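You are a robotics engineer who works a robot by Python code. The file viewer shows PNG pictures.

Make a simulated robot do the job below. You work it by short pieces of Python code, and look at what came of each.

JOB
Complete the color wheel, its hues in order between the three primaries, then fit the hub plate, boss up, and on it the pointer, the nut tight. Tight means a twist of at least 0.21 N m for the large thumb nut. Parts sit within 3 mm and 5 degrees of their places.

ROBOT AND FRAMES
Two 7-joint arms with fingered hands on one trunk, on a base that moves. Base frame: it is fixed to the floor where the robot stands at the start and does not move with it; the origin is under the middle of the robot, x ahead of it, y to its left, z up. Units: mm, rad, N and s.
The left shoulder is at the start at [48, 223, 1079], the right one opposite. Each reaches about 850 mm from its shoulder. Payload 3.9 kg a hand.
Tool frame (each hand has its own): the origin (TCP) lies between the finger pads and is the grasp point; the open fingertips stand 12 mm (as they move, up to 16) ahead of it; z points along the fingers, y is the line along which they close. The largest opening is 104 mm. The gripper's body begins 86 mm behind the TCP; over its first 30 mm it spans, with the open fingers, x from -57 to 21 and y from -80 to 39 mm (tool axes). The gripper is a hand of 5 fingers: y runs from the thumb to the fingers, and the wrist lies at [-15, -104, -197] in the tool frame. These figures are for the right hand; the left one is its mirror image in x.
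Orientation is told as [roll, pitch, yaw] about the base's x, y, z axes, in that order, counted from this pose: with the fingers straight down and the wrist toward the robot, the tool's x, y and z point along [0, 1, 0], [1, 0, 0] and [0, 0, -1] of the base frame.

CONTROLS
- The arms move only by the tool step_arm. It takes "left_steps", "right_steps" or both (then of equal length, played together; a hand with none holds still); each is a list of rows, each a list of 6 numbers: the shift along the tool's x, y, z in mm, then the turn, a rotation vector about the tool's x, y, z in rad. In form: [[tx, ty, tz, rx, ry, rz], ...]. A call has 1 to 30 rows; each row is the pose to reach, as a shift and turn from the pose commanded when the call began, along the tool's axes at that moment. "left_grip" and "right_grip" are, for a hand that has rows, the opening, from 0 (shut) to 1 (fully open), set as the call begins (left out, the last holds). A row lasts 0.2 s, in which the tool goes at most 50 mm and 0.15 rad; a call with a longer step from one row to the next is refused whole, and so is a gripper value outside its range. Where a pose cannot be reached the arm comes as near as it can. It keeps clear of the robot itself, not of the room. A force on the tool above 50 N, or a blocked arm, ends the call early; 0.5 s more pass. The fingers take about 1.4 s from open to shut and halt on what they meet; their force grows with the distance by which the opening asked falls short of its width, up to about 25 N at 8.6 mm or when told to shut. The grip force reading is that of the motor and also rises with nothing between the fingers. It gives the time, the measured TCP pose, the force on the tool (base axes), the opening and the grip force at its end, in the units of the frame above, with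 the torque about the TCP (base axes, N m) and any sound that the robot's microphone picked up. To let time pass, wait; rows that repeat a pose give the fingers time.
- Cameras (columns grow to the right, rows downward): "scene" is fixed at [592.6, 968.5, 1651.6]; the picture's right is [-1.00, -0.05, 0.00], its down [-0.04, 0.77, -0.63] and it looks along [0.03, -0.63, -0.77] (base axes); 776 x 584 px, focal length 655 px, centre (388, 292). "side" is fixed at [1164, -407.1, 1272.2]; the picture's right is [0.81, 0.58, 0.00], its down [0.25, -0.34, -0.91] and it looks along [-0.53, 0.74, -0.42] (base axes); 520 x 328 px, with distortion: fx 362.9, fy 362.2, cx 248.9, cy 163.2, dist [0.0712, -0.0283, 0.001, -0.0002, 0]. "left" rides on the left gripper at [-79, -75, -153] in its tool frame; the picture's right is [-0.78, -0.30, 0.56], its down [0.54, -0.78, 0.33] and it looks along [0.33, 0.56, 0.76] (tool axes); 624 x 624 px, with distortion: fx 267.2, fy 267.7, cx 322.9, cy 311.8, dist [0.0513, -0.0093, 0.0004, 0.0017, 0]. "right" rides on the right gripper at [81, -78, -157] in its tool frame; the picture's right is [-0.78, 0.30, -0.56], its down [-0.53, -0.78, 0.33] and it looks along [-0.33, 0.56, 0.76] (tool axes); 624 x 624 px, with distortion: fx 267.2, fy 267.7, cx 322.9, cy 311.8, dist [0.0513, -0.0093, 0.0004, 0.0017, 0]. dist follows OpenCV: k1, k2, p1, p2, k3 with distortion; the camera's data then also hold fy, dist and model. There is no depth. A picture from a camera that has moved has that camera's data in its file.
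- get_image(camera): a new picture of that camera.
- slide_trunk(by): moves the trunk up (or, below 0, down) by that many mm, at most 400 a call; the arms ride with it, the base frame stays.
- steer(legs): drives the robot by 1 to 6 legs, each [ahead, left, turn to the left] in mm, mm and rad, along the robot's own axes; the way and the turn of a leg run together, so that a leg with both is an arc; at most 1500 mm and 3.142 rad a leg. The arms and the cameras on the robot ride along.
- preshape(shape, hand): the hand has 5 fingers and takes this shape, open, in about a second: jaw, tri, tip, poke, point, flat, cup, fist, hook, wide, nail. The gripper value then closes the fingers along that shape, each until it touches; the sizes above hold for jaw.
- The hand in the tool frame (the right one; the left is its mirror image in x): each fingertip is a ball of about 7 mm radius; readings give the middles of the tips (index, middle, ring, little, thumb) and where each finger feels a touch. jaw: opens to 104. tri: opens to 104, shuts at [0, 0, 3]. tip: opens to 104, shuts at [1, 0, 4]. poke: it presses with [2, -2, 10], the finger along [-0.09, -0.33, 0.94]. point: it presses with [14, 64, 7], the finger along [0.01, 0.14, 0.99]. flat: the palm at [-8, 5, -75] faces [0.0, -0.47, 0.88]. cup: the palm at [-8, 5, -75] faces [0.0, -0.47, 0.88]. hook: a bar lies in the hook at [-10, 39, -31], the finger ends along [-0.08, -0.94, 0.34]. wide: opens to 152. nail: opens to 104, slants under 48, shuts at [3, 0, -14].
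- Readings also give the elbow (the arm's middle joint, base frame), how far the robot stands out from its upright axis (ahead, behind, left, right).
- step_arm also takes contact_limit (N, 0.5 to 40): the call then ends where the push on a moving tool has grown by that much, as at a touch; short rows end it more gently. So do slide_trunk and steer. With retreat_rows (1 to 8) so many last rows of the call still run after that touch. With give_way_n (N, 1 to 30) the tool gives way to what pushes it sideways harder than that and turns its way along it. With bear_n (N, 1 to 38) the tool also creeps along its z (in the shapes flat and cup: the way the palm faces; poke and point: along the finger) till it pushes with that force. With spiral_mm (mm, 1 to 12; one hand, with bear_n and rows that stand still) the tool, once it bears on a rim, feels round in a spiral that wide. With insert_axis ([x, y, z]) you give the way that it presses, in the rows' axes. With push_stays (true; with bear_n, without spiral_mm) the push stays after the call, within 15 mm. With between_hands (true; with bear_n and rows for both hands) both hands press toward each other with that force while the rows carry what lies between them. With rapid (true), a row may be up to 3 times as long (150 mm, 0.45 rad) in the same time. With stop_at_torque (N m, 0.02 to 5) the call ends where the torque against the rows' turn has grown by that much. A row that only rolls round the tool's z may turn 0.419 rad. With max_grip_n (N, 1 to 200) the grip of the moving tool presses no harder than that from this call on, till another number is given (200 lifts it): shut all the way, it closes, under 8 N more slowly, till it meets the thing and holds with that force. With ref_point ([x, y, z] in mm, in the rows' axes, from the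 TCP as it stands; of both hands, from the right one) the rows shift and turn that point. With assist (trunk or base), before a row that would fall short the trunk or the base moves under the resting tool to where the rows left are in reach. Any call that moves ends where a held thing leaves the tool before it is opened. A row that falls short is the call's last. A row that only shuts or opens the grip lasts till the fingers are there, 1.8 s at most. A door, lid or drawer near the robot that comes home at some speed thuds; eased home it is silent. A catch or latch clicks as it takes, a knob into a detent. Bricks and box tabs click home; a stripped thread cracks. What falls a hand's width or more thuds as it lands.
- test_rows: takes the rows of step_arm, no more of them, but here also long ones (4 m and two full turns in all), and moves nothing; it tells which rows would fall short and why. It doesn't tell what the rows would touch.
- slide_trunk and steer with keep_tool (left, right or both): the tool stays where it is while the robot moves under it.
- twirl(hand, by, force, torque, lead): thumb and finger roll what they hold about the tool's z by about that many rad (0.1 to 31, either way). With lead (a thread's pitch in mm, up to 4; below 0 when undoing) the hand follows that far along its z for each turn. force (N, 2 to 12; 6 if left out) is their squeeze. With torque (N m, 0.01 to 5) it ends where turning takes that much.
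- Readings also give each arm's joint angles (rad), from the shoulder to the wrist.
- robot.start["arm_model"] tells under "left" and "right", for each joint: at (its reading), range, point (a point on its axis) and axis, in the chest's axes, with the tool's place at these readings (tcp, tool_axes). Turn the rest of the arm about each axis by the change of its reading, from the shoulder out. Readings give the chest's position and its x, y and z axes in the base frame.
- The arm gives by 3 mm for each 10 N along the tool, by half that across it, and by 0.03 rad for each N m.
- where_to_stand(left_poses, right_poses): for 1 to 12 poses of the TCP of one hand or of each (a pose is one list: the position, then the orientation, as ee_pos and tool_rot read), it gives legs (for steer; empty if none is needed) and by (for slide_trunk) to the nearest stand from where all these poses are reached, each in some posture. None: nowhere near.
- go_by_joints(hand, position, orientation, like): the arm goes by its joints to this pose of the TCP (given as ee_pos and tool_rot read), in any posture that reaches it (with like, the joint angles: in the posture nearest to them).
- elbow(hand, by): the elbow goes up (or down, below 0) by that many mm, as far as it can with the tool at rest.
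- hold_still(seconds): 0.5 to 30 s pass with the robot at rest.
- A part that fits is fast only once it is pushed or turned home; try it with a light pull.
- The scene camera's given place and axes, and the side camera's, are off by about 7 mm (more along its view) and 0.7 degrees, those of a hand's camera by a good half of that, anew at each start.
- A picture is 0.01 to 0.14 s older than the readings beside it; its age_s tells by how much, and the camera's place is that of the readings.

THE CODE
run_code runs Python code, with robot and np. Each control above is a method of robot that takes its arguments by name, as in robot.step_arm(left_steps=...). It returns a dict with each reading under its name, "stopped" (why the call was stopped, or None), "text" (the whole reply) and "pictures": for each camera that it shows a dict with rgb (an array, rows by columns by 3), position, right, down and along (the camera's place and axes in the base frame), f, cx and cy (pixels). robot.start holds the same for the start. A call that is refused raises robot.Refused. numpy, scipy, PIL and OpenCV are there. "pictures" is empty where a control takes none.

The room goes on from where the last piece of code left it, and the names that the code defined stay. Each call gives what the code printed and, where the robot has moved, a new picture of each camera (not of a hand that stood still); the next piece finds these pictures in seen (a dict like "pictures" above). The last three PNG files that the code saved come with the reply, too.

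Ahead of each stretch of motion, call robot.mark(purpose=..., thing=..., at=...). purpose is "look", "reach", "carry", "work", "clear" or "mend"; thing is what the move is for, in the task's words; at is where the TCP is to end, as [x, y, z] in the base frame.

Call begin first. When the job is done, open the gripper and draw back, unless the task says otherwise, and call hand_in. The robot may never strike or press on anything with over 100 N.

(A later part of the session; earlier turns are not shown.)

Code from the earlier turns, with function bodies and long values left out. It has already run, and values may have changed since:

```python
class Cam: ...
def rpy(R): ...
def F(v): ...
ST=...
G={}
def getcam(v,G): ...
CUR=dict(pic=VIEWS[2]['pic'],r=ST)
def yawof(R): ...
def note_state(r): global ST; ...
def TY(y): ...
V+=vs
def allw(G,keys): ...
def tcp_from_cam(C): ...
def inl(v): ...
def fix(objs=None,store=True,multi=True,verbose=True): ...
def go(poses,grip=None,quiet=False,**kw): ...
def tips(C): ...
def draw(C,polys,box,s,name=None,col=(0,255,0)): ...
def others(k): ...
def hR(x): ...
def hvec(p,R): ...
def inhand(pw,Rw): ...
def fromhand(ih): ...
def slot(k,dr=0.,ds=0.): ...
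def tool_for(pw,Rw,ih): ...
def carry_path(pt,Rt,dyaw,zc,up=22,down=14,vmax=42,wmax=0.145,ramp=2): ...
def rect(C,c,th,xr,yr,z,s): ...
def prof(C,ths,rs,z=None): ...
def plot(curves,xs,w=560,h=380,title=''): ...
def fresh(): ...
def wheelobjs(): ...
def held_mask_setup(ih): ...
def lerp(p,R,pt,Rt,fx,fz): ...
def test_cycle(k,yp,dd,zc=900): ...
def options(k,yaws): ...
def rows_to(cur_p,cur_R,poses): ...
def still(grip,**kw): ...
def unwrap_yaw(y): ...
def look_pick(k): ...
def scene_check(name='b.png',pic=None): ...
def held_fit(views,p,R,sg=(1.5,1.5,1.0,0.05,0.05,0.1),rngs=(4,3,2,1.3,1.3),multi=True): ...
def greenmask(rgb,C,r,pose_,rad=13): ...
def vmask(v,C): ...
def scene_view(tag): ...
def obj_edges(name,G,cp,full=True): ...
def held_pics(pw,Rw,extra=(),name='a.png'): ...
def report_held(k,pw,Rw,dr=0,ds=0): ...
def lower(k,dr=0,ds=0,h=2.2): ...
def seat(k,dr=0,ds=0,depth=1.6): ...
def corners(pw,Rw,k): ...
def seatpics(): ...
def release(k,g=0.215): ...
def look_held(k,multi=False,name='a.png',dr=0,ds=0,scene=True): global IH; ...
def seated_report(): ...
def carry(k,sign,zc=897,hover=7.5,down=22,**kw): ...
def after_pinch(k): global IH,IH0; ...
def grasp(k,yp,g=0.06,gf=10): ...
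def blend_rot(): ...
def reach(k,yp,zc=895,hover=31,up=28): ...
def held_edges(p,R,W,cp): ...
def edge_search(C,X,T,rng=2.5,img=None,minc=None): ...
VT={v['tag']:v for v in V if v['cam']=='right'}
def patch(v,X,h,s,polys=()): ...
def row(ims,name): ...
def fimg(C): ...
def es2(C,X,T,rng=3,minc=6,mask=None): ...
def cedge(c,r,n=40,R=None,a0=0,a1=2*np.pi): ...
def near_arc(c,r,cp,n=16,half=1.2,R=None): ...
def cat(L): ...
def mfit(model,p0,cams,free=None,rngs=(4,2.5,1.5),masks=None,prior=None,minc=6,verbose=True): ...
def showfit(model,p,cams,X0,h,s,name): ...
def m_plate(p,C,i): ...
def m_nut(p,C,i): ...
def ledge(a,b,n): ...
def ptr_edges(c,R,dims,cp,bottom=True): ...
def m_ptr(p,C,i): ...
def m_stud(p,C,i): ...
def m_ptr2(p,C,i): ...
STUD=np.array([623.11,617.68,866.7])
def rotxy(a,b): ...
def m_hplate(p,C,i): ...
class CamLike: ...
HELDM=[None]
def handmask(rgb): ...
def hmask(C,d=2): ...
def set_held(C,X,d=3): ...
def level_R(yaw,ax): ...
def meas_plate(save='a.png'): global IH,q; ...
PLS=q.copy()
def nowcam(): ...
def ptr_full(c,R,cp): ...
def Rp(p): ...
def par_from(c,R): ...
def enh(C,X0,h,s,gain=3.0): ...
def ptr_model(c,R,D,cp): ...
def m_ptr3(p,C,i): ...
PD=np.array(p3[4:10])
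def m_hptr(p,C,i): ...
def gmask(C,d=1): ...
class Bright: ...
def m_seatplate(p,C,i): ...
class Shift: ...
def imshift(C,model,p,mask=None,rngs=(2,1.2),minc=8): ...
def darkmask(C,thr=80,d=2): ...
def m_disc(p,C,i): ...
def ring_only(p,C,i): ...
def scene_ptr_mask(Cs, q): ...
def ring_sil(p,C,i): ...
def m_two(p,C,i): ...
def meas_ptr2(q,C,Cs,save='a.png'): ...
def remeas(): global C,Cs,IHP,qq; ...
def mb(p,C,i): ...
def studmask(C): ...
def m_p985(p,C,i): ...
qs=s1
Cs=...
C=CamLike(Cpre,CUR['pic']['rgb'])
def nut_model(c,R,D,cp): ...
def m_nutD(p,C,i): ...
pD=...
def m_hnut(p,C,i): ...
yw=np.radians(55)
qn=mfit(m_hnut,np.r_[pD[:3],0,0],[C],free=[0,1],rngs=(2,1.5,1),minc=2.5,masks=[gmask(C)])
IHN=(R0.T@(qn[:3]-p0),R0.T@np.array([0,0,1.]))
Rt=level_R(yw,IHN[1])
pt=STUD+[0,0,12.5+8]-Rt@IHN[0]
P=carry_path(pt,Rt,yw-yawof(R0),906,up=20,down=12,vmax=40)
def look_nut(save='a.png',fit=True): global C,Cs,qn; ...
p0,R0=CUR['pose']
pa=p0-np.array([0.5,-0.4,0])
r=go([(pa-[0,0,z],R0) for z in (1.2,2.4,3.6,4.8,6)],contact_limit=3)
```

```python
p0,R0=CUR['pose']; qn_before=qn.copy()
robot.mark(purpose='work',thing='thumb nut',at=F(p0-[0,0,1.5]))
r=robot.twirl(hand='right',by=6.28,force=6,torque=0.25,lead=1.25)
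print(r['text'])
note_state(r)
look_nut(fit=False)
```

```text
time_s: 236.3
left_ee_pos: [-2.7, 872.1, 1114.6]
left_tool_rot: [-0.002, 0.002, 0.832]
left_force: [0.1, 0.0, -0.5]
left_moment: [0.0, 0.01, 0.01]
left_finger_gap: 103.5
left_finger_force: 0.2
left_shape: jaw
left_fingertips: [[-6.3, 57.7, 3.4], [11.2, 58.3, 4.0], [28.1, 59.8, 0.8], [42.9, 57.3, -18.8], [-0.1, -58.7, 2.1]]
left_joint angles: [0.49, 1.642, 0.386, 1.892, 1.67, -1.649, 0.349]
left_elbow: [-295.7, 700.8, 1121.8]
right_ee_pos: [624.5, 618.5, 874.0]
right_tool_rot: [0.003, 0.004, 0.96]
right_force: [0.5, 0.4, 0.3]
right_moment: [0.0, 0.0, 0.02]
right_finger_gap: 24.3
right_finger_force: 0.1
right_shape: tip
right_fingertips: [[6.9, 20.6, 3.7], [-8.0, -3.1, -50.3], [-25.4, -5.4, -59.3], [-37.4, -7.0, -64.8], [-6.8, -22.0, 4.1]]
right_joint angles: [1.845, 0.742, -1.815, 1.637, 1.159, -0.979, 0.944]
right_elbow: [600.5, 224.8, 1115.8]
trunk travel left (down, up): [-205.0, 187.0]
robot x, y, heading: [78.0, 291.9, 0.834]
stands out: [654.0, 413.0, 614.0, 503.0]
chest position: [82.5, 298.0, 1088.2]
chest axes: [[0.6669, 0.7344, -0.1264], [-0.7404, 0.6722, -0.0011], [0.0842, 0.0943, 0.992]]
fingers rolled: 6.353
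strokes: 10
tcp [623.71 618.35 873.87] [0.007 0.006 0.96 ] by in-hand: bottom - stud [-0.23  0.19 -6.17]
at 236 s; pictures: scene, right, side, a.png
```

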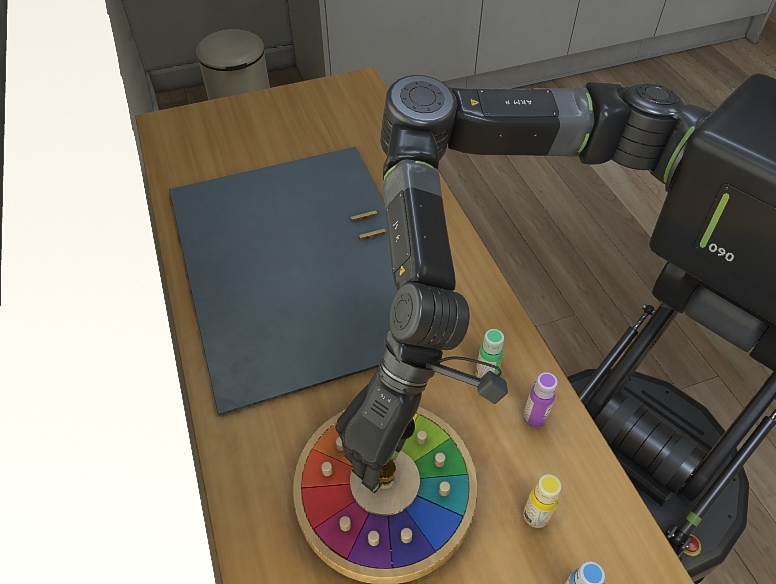

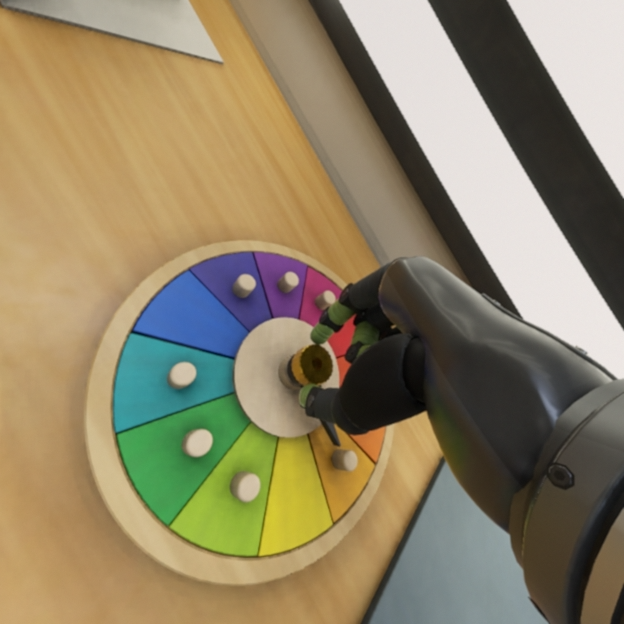

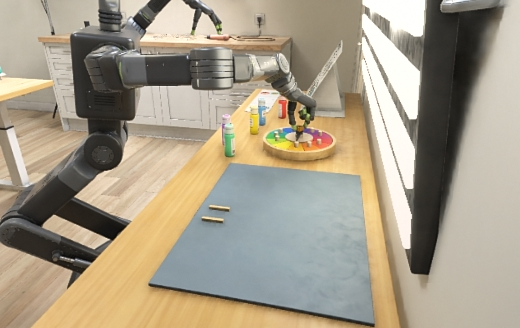

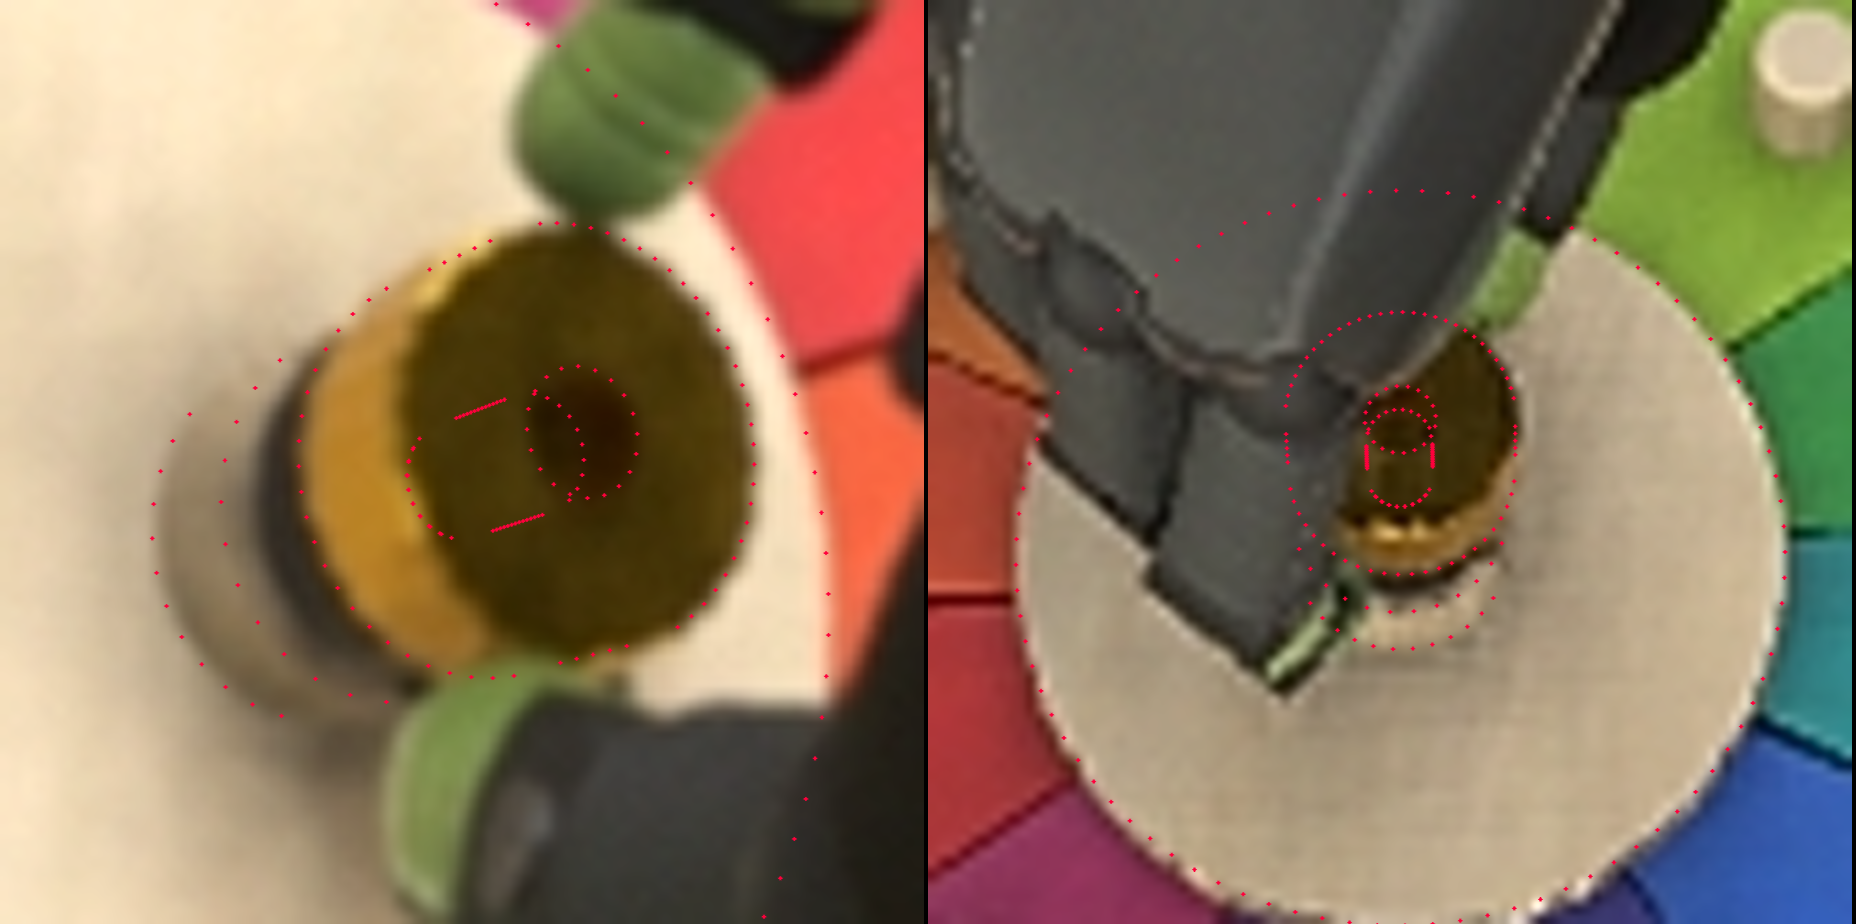

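```python
VT.update({v['tag']:v for v in V if v.get('tag')})
print([v['tag'] for v in V[-5:]])
def nutz(C,z0):
    q_=mfit(m_hnut,[STUD[0],STUD[1],z0,0,0],[C],free=[2],rngs=(2.5,1.5,1),minc=3,masks=[gmask(C)],verbose=False)
    q2=mfit(m_hnut,q_,[C],free=[1,2],rngs=(1.5,1),minc=3,masks=[gmask(C)],verbose=False)
    return q_[2],q2[1],q2[2]
print('before',nutz(getcam(V[-2],G),874.9),'after',nutz(C,873.3))
def m_tail(p,C,i):
    c=np.array(p[:3]); R=Rp(p); Rr,rh,L,w0,w1,th=PD
    f=lambda x: w0+(w1-0.4-w0)*(x-10)/(L-10)
    d=R.T@(C.pos-c); sg=np.sign(d[1])
    X,T=cat([ledge((30,-sg*f(30),0),(L-1,-sg*f(L-1),0),12),ledge((30,sg*f(30),-7),(L-1,sg*f(L-1),-7),12),ledge((L-0.5,-1,0),(L-0.5,1,0),3)])
    return X@R.T+c,T@R.T
flat=np.array([623.1,617.7,855.3,qs[3],0,0])
row(showfit(m_p985,qs,[C],[640,580,845],50,9,None)+showfit(m_p985,flat,[C],[640,580,845],50,9,None),'a.png')
```

```text
['r74', 'r75', 'r76', 'r77', 'r78']
before (np.float64(875.0253478993249), np.float64(617.5424375208826), np.float64(875.021489593385)) after (np.float64(872.879709342617), np.float64(617.6166732940222), np.float64(872.8892913159096))
at 236 s; pictures: a.png
```

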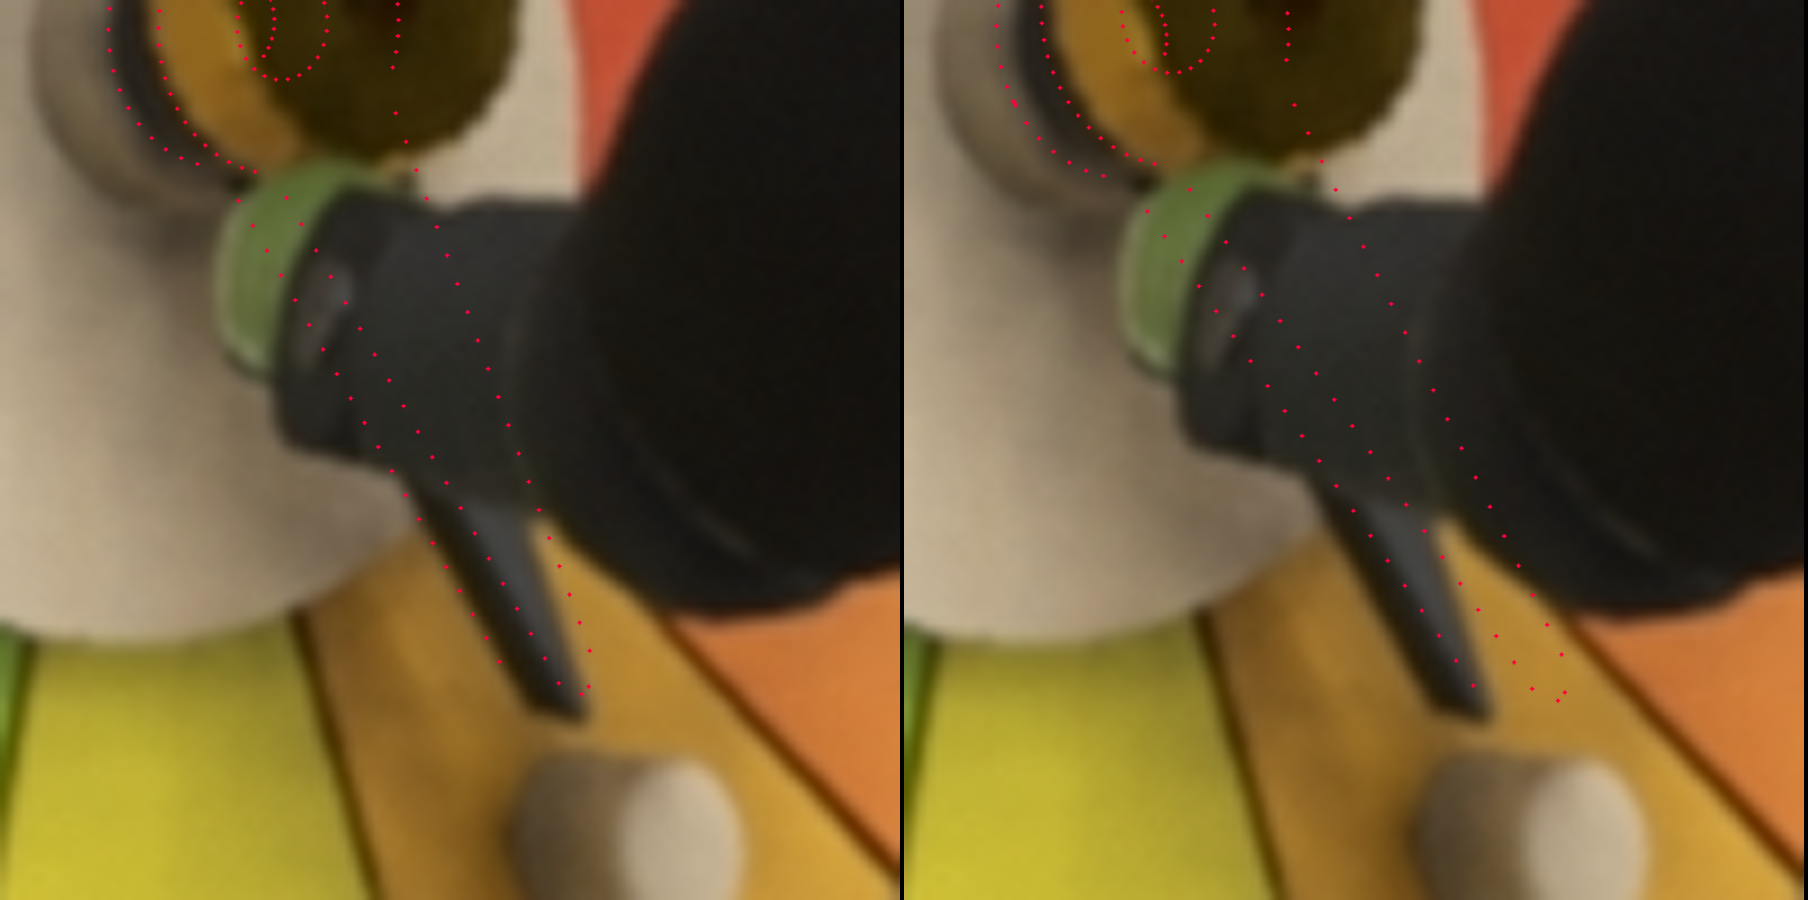

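```python
p0,R0=CUR['pose']
robot.mark(purpose='work',thing='thumb nut',at=F(p0-[0,0,3.5]))
r=robot.twirl(hand='right',by=12.6,force=6,torque=0.25,lead=1.7)
print(r['text'][r['text'].find('right_ee_pos'):])
note_state(r)
look_nut(fit=False,save='c.png')
print('nut top',nutz(C,869.8))
row(showfit(m_p985,qs,[C],[640,580,845],50,9,None)+showfit(m_p985,flat,[C],[640,580,845],50,9,None),'b.png')
```

```text
right_ee_pos: [622.8, 618.4, 870.4]
right_tool_rot: [0.003, 0.004, 0.959]
right_force: [-0.8, 0.1, -0.8]
right_mean force: [0.06, -0.42, 0.6]
right_moment: [-0.01, 0.01, 0.02]
right_finger_gap: 29.1
right_finger_force: 0.1
right_shape: tip
right_fingertips: [[6.9, 20.6, 3.7], [-8.4, -3.4, -50.6], [-25.4, -5.4, -59.3], [-37.4, -7.0, -64.8], [-7.2, -21.4, 2.8]]
right_joint angles: [1.838, 0.742, -1.817, 1.639, 1.15, -0.976, 0.949]
right_elbow: [597.2, 225.1, 1115.3]
trunk travel left (down, up): [-205.0, 187.0]
robot x, y, heading: [78.0, 291.9, 0.834]
stands out: [655.0, 413.0, 614.0, 503.0]
chest position: [82.5, 298.0, 1088.2]
chest axes: [[0.6669, 0.7344, -0.1264], [-0.7404, 0.6722, -0.0011], [0.0842, 0.0943, 0.992]]
fingers rolled: 12.584
strokes: 17
tcp [623.79 618.02 870.29] [0.01  0.006 0.96 ] by in-hand: bottom - stud [-0.19 -0.11 -9.76]
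nut top (np.float64(869.8358569931014), np.float64(617.473266223616), np.float64(869.8694850763112))
at 273 s; pictures: scene, right, side, c.png, b.png
```

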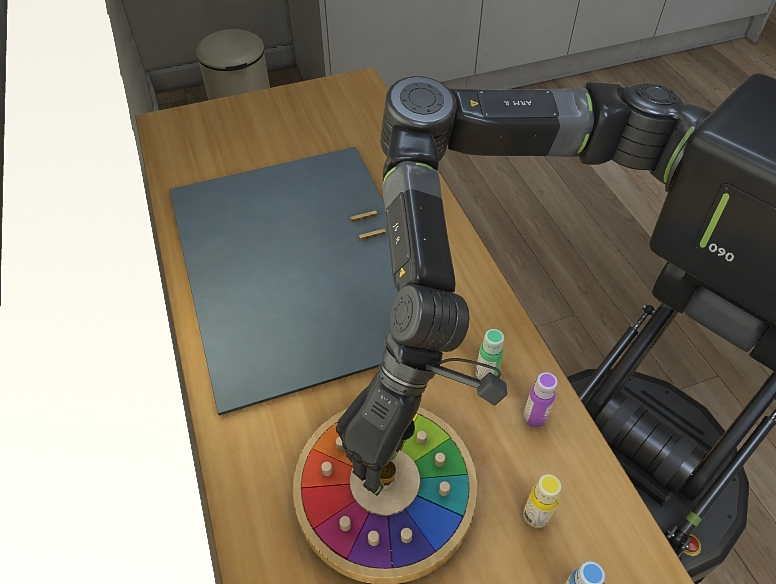

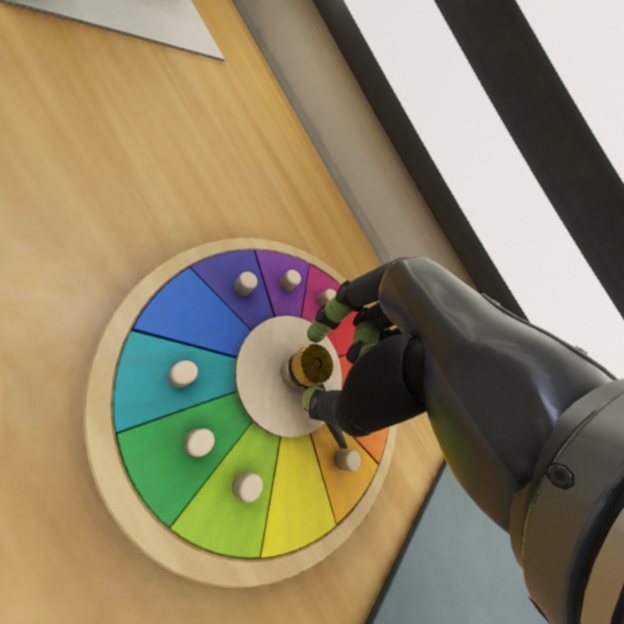

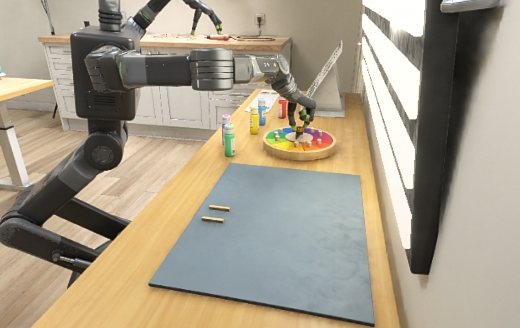

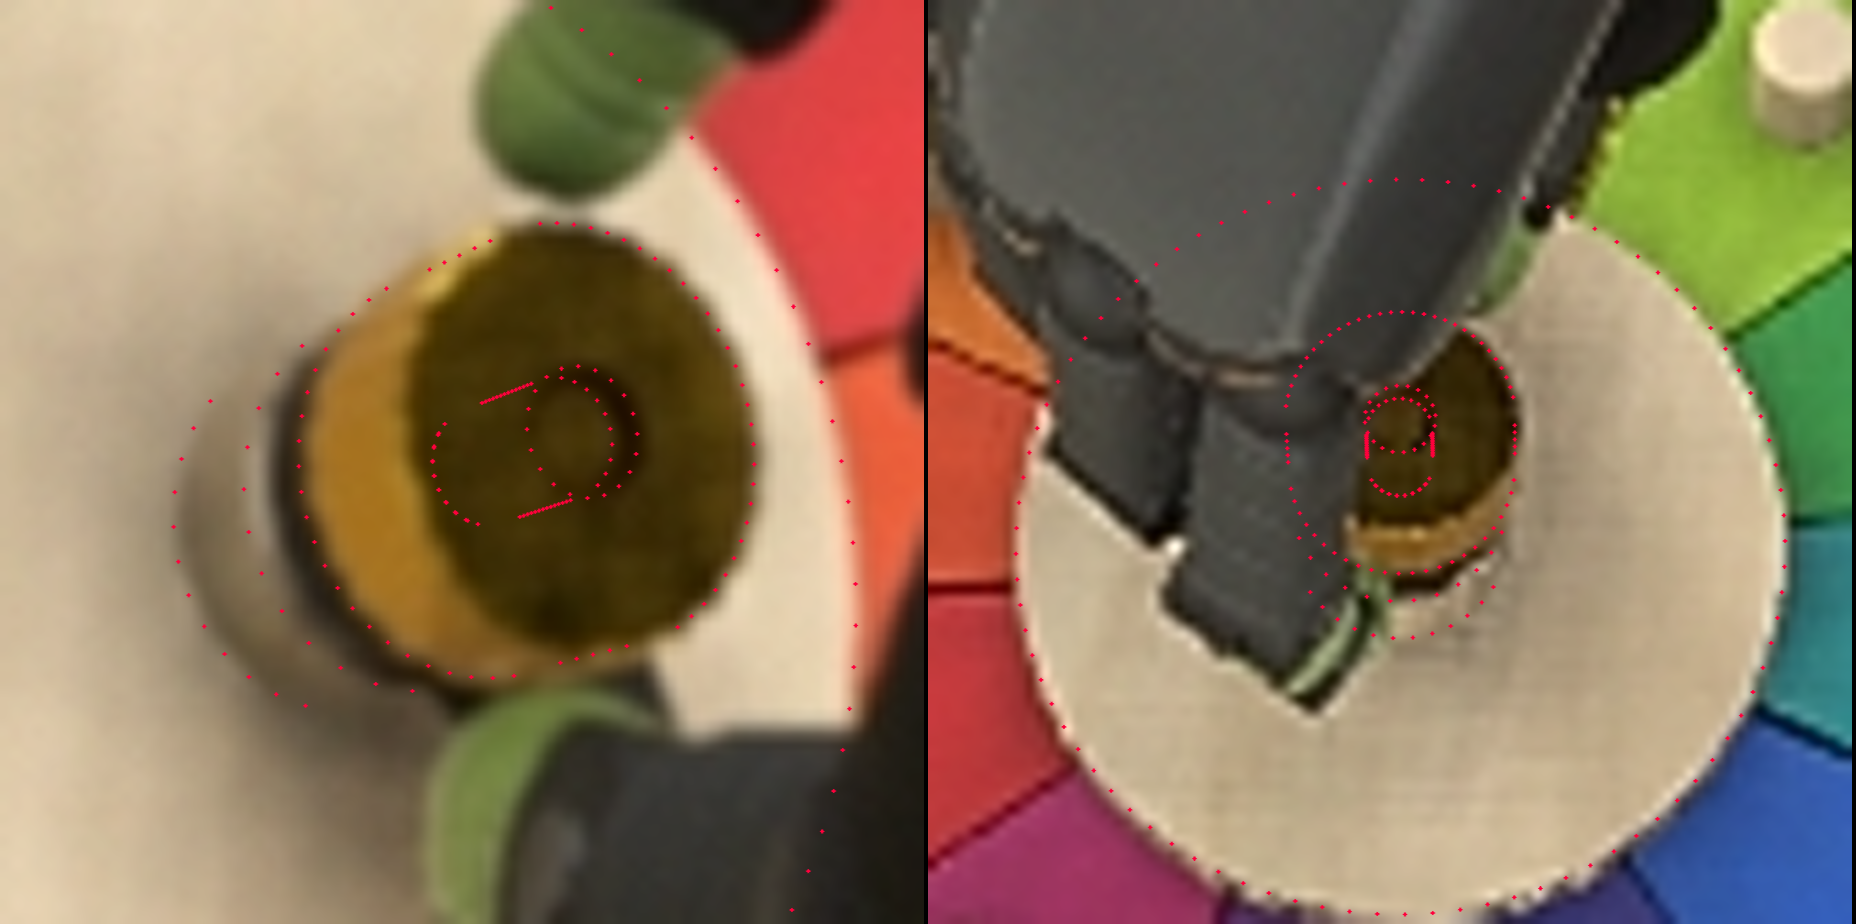

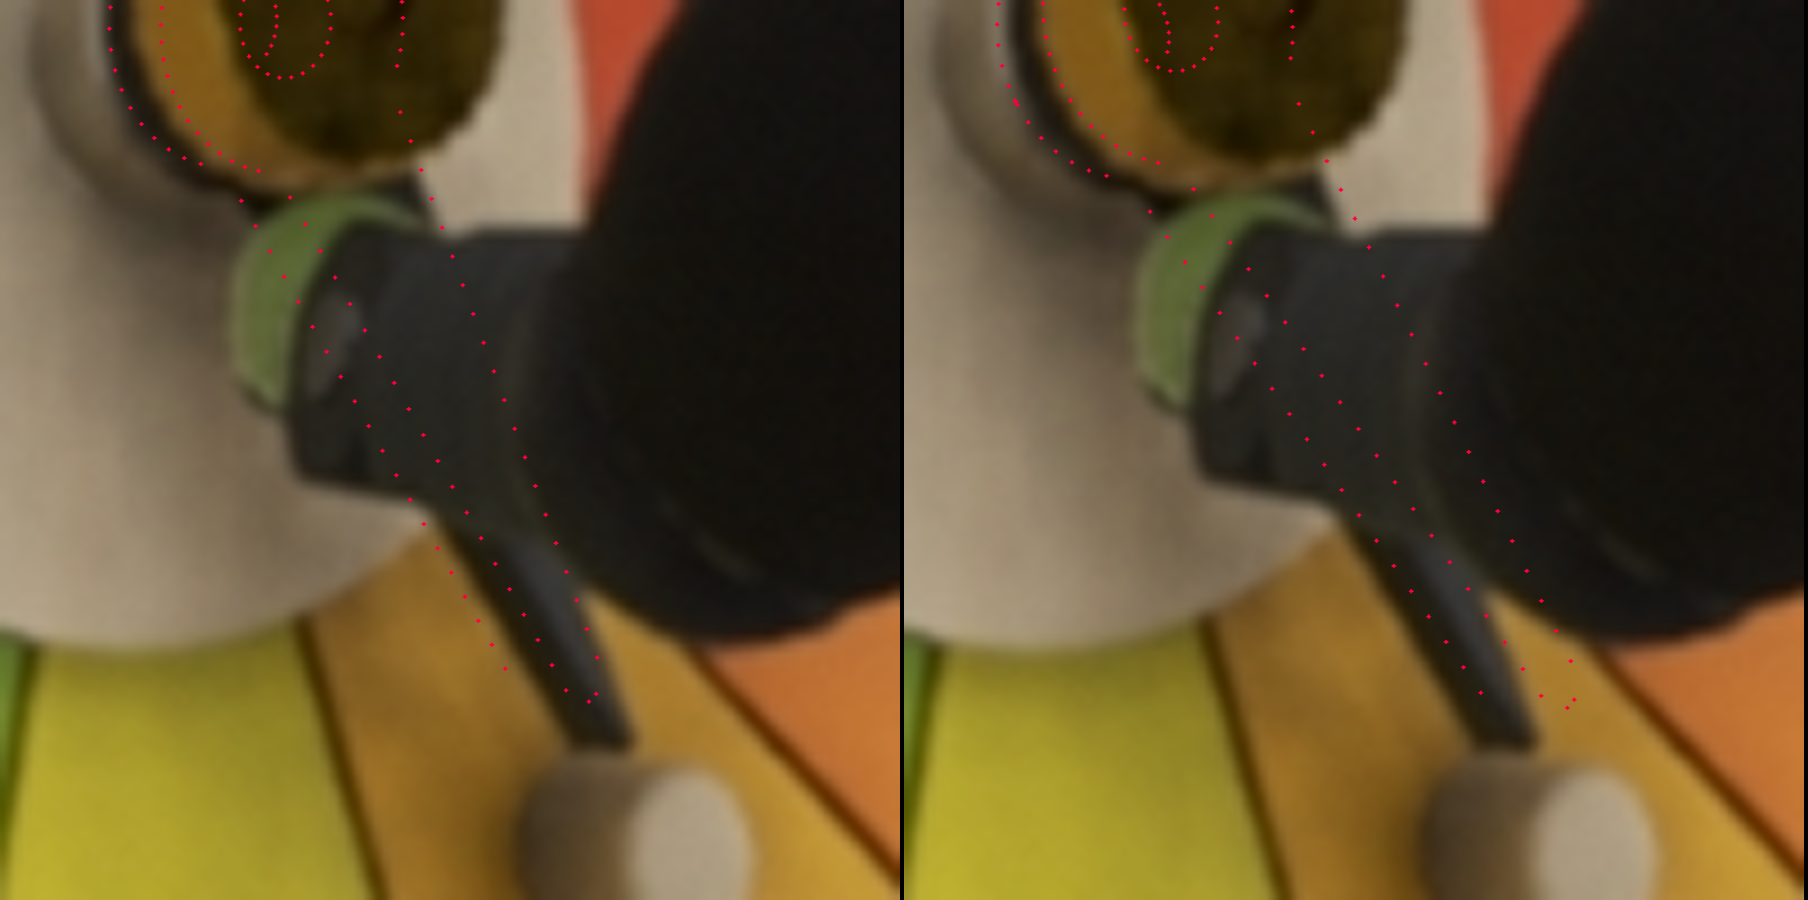

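```python
p0,R0=CUR['pose']
robot.mark(purpose='work',thing='thumb nut',at=F(p0-[0,0,2.2]))
r=robot.twirl(hand='right',by=15,force=6,torque=0.26,lead=1.3)
print(r['text'][r['text'].find('right_ee_pos'):]); print(r['stopped'])
note_state(r)
look_nut(fit=False,save='c.png')
print('nut top',nutz(C,867.8))
row(showfit(m_p985,flat,[C],[630,590,845],70,7,None),'b.png')
```

```text
right_ee_pos: [602.8, 609.2, 868.4]
right_tool_rot: [-0.006, 0.002, -1.659]
right_force: [-2.3, -0.9, 0.1]
right_mean force: [-2.8, -1.38, 0.04]
right_moment: [0.03, -0.06, 0.0]
right_finger_gap: 0.3
right_finger_force: 8.9
right_shape: tip
right_fingertips: [[2.7, -1.6, 3.1], [-8.1, -1.8, -58.4], [-25.1, -4.7, -65.4], [-36.2, -6.8, -69.7], [-1.5, -10.7, 2.0]]
right_joint angles: [1.824, -0.086, -2.496, 0.382, 2.286, -1.995, 2.777]
right_elbow: [465.9, 443.6, 1104.9]
trunk travel left (down, up): [-205.0, 187.0]
robot x, y, heading: [78.0, 291.9, 0.834]
stands out: [722.0, 414.0, 616.0, 280.0]
chest position: [82.2, 299.6, 1085.4]
chest axes: [[0.6668, 0.734, -0.1288], [-0.7404, 0.6722, -0.0022], [0.0849, 0.0968, 0.9917]]
fingers rolled: 3.822
strokes: 6
stopped: the grip shut on nothing
the grip shut on nothing
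tcp [602.99 609.56 867.91] [-0.007  0.001 -1.662] by in-hand: bottom - stud [-19.81  -7.35 -12.15]
nut top (np.float64(869.1755127469747), np.float64(617.708861551504), np.float64(869.2147848452832))
at 313 s; pictures: scene, right, side, c.png, b.png
```

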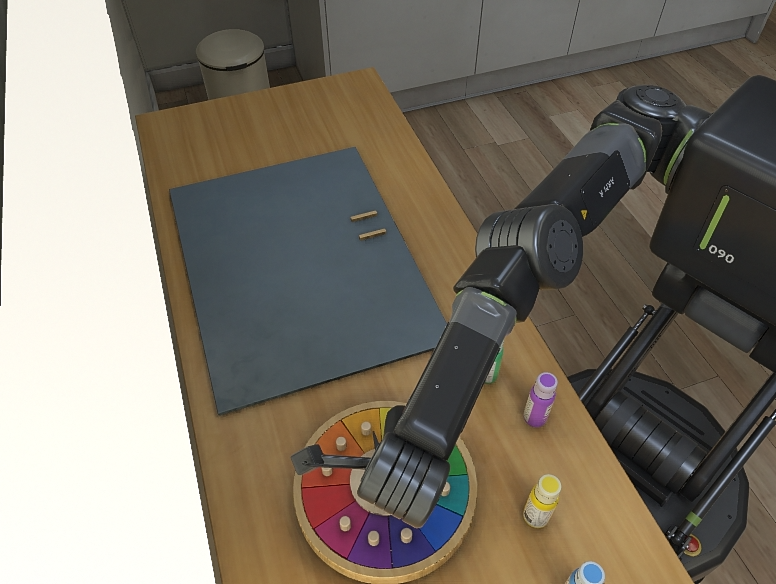

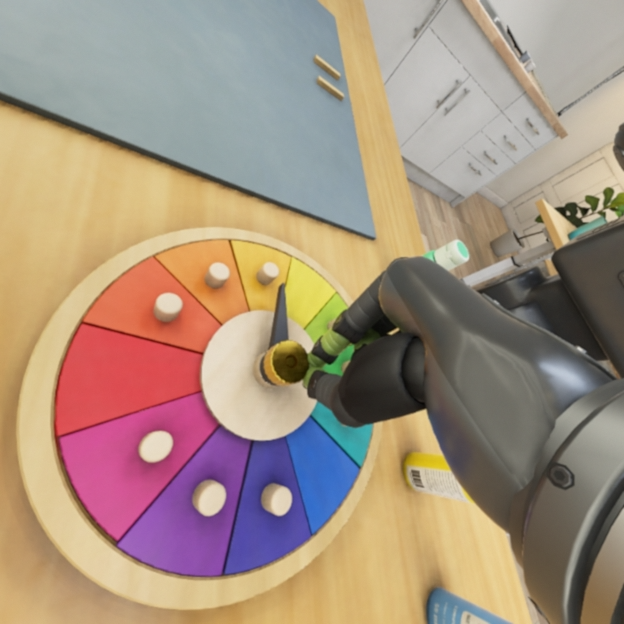

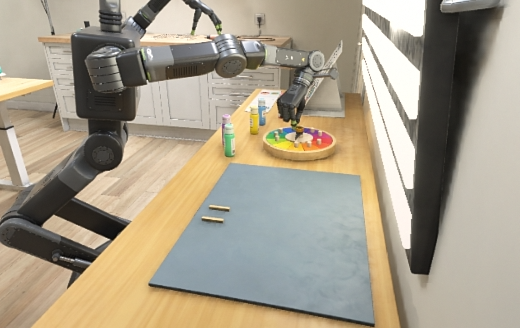

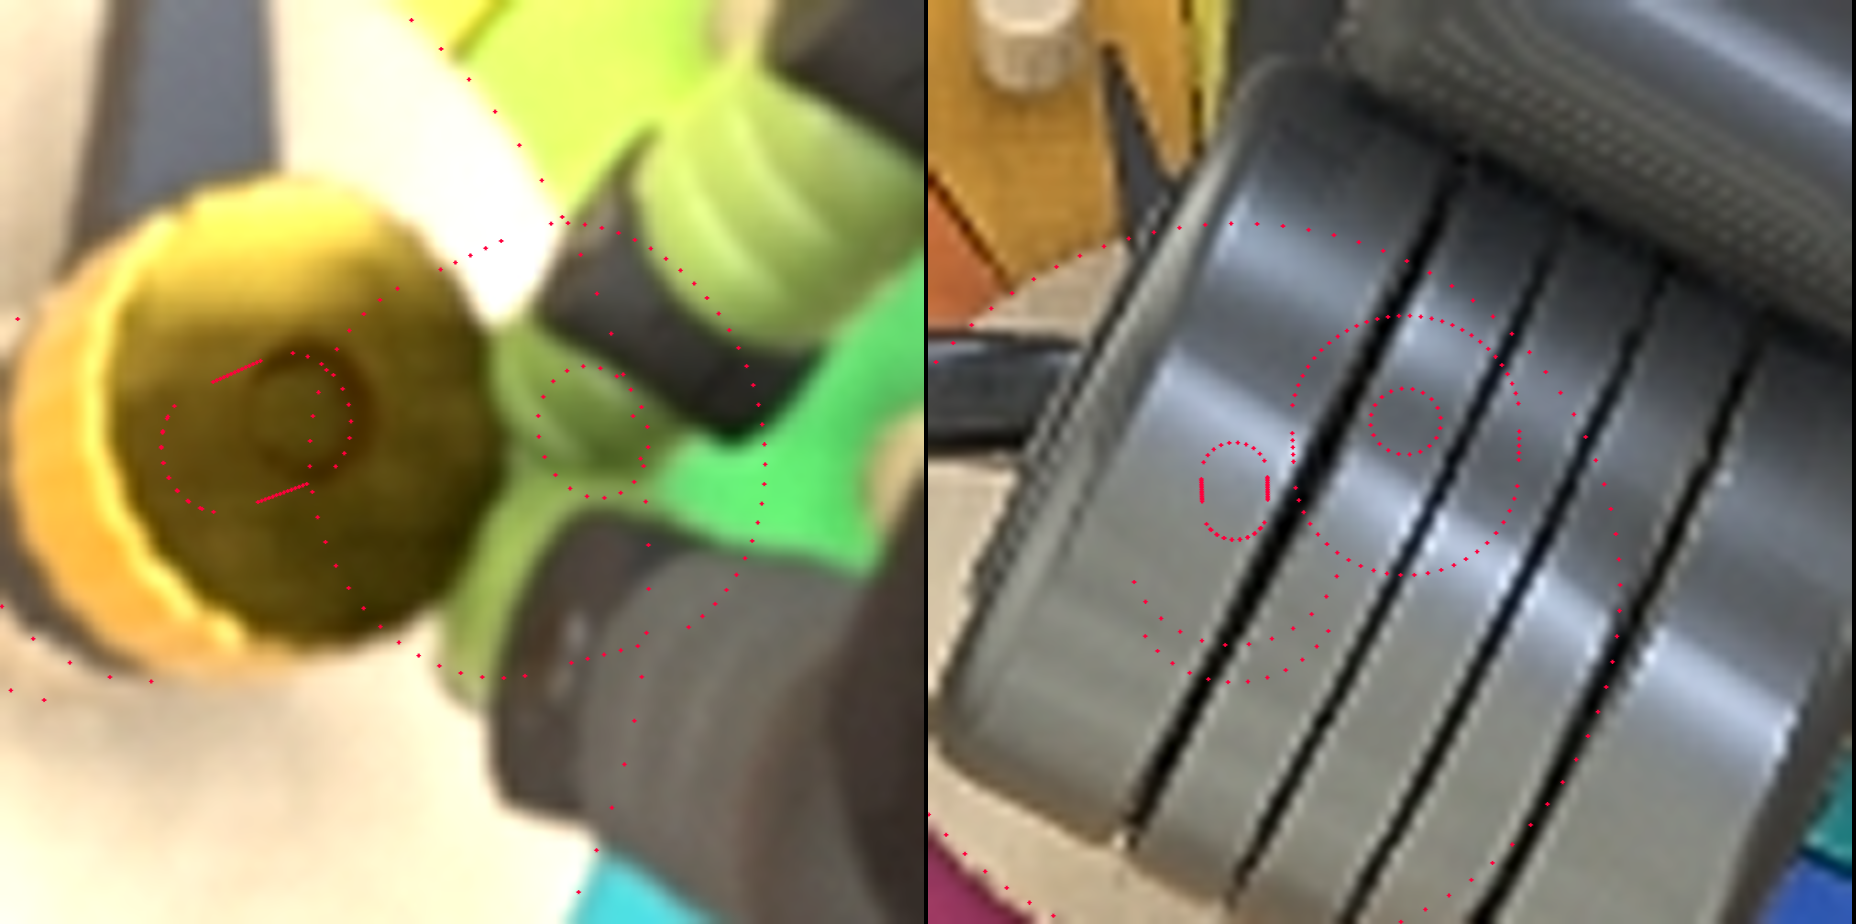

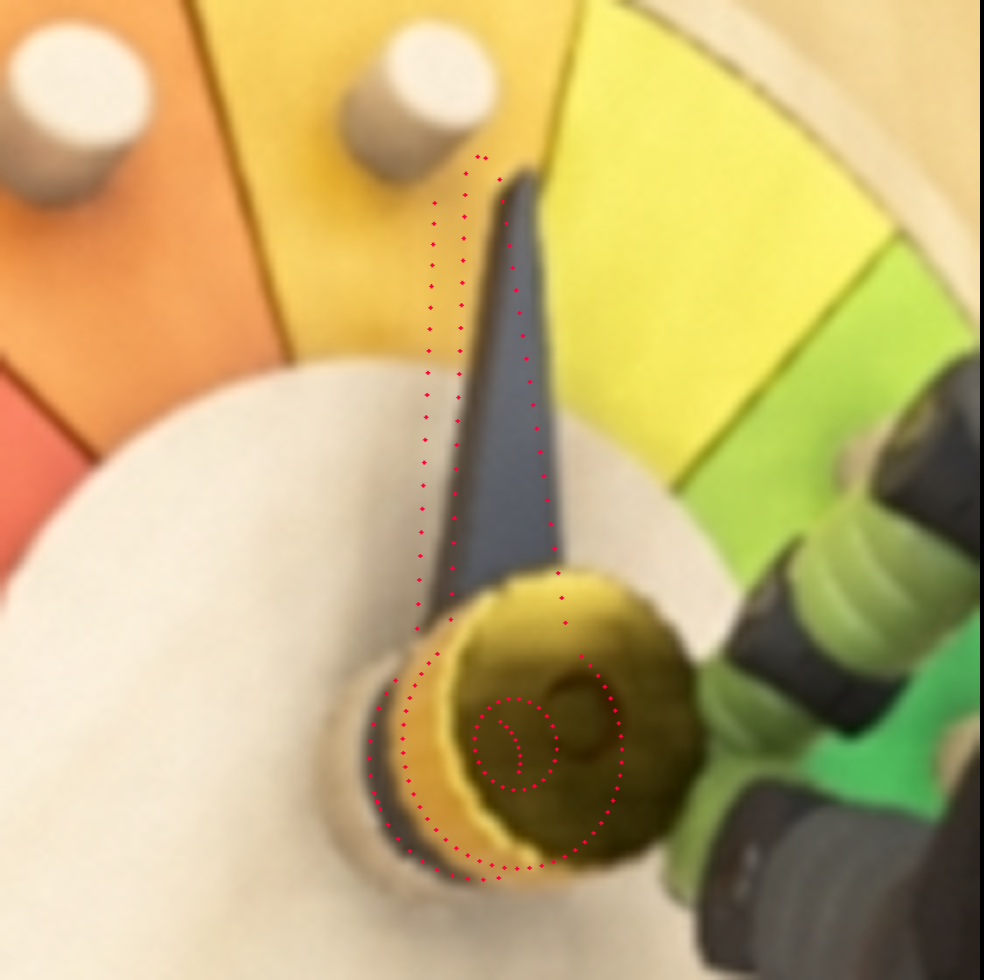

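```python
HELDM[0]=None
print(r['text'][:200]); print([k for k in r.keys()])
fix(wheelobjs()); C=getcam(CUR['view'],G); Cw1=C
scene_check('c.png')
Cd=Cam(robot.get_image(camera='side')['pictures']['side'],G['cam_side'])
print('nut',nutz(C,869.2))
pl=mfit(m_disc,PLS,[C],free=[0,1,2],rngs=(2,1.2),masks=[gmask(C,3)|darkmask(C,95)])
row([enh(C,[625,600,850],65,8,1.0)],'a.png')
row([enh(Cd,[630,600,850],22,20,1.0)],'b.png')
```

```text
time_s: 312.8
left_ee_pos: [-2.8, 872.0, 1114.6]
left_tool_rot: [-0.002, 0.002, 0.832]
left_force: [0.1, 0.5, -0.3]
left_mean force: [0.01, -0.03, 0.15]
left_moment: [0.01, 0.02, 0.02]
left_finger_gap
['stopped', 'text', 'time_s', 'left_ee_pos', 'left_tool_rot', 'left_force', 'left_mean force', 'left_moment', 'left_finger_gap', 'left_finger_force', 'left_shape', 'left_fingertips', 'left_joint angles', 'left_elbow', 'right_ee_pos', 'right_tool_rot', 'right_force', 'right_mean force', 'right_moment', 'right_finger_gap', 'right_finger_force', 'right_shape', 'right_fingertips', 'right_joint angles', 'right_elbow', 'trunk travel left (down, up)', 'robot x, y, heading', 'stands out', 'chest position', 'chest axes', 'fingers rolled', 'strokes', 'pictures']
fix r81 [ 0.419  0.561  0.16  -0.001  0.002  0.002] tcp [602.99 609.56 867.9 ] [-0.006  0.001 -1.662] {'s_redor': (17, 49), 's_orange': (31, 46), 's_magenta': (26, 36), 's_lime': (5, 22), 's_amber': (34, 48), 's_green': (3, 4), 's_teal': (14, 15), 's_violet': (31, 41), 's_indigo': (24, 37), 'prim0': (13, 21), 'prim1': (12, 23), 'prim2': (22, 22), 'rimo': (57, 59), 'rimi': (10, 34)}
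wheel shift [-0.177  0.191  0.     0.003] {'prim0': (18, 20), 'prim1': (13, 25), 'prim2': (15, 19), 'rimo': (49, 62), 'rimi': (30, 41)}
   redor [ 1.4  -0.57] -0.48 (32, 43)
   orange [ 1.54 -0.07] 1.18 (43, 53)
   magenta [ 0.48 -0.29] 0.4 (45, 56)
   lime [0.93 1.56] 0.03 (10, 21)
   amber [ 0.04 -0.25] -1.13 (43, 53)
   green [1.2  0.81] 0.45 (19, 29)
   teal [1.28 0.67] 0.44 (42, 46)
   violet [ 0.96 -0.18] -0.58 (46, 56)
   indigo [0.7 0.8] -0.19 (40, 50)
nut (np.float64(869.1771759365996), np.float64(617.7055877768058), np.float64(869.2122718797834))
fit [623.49 617.62 836.62  -0.    -0.  ] n 88 inl 87 med 0.1
at 313 s; pictures: c.png, a.png, b.png
```

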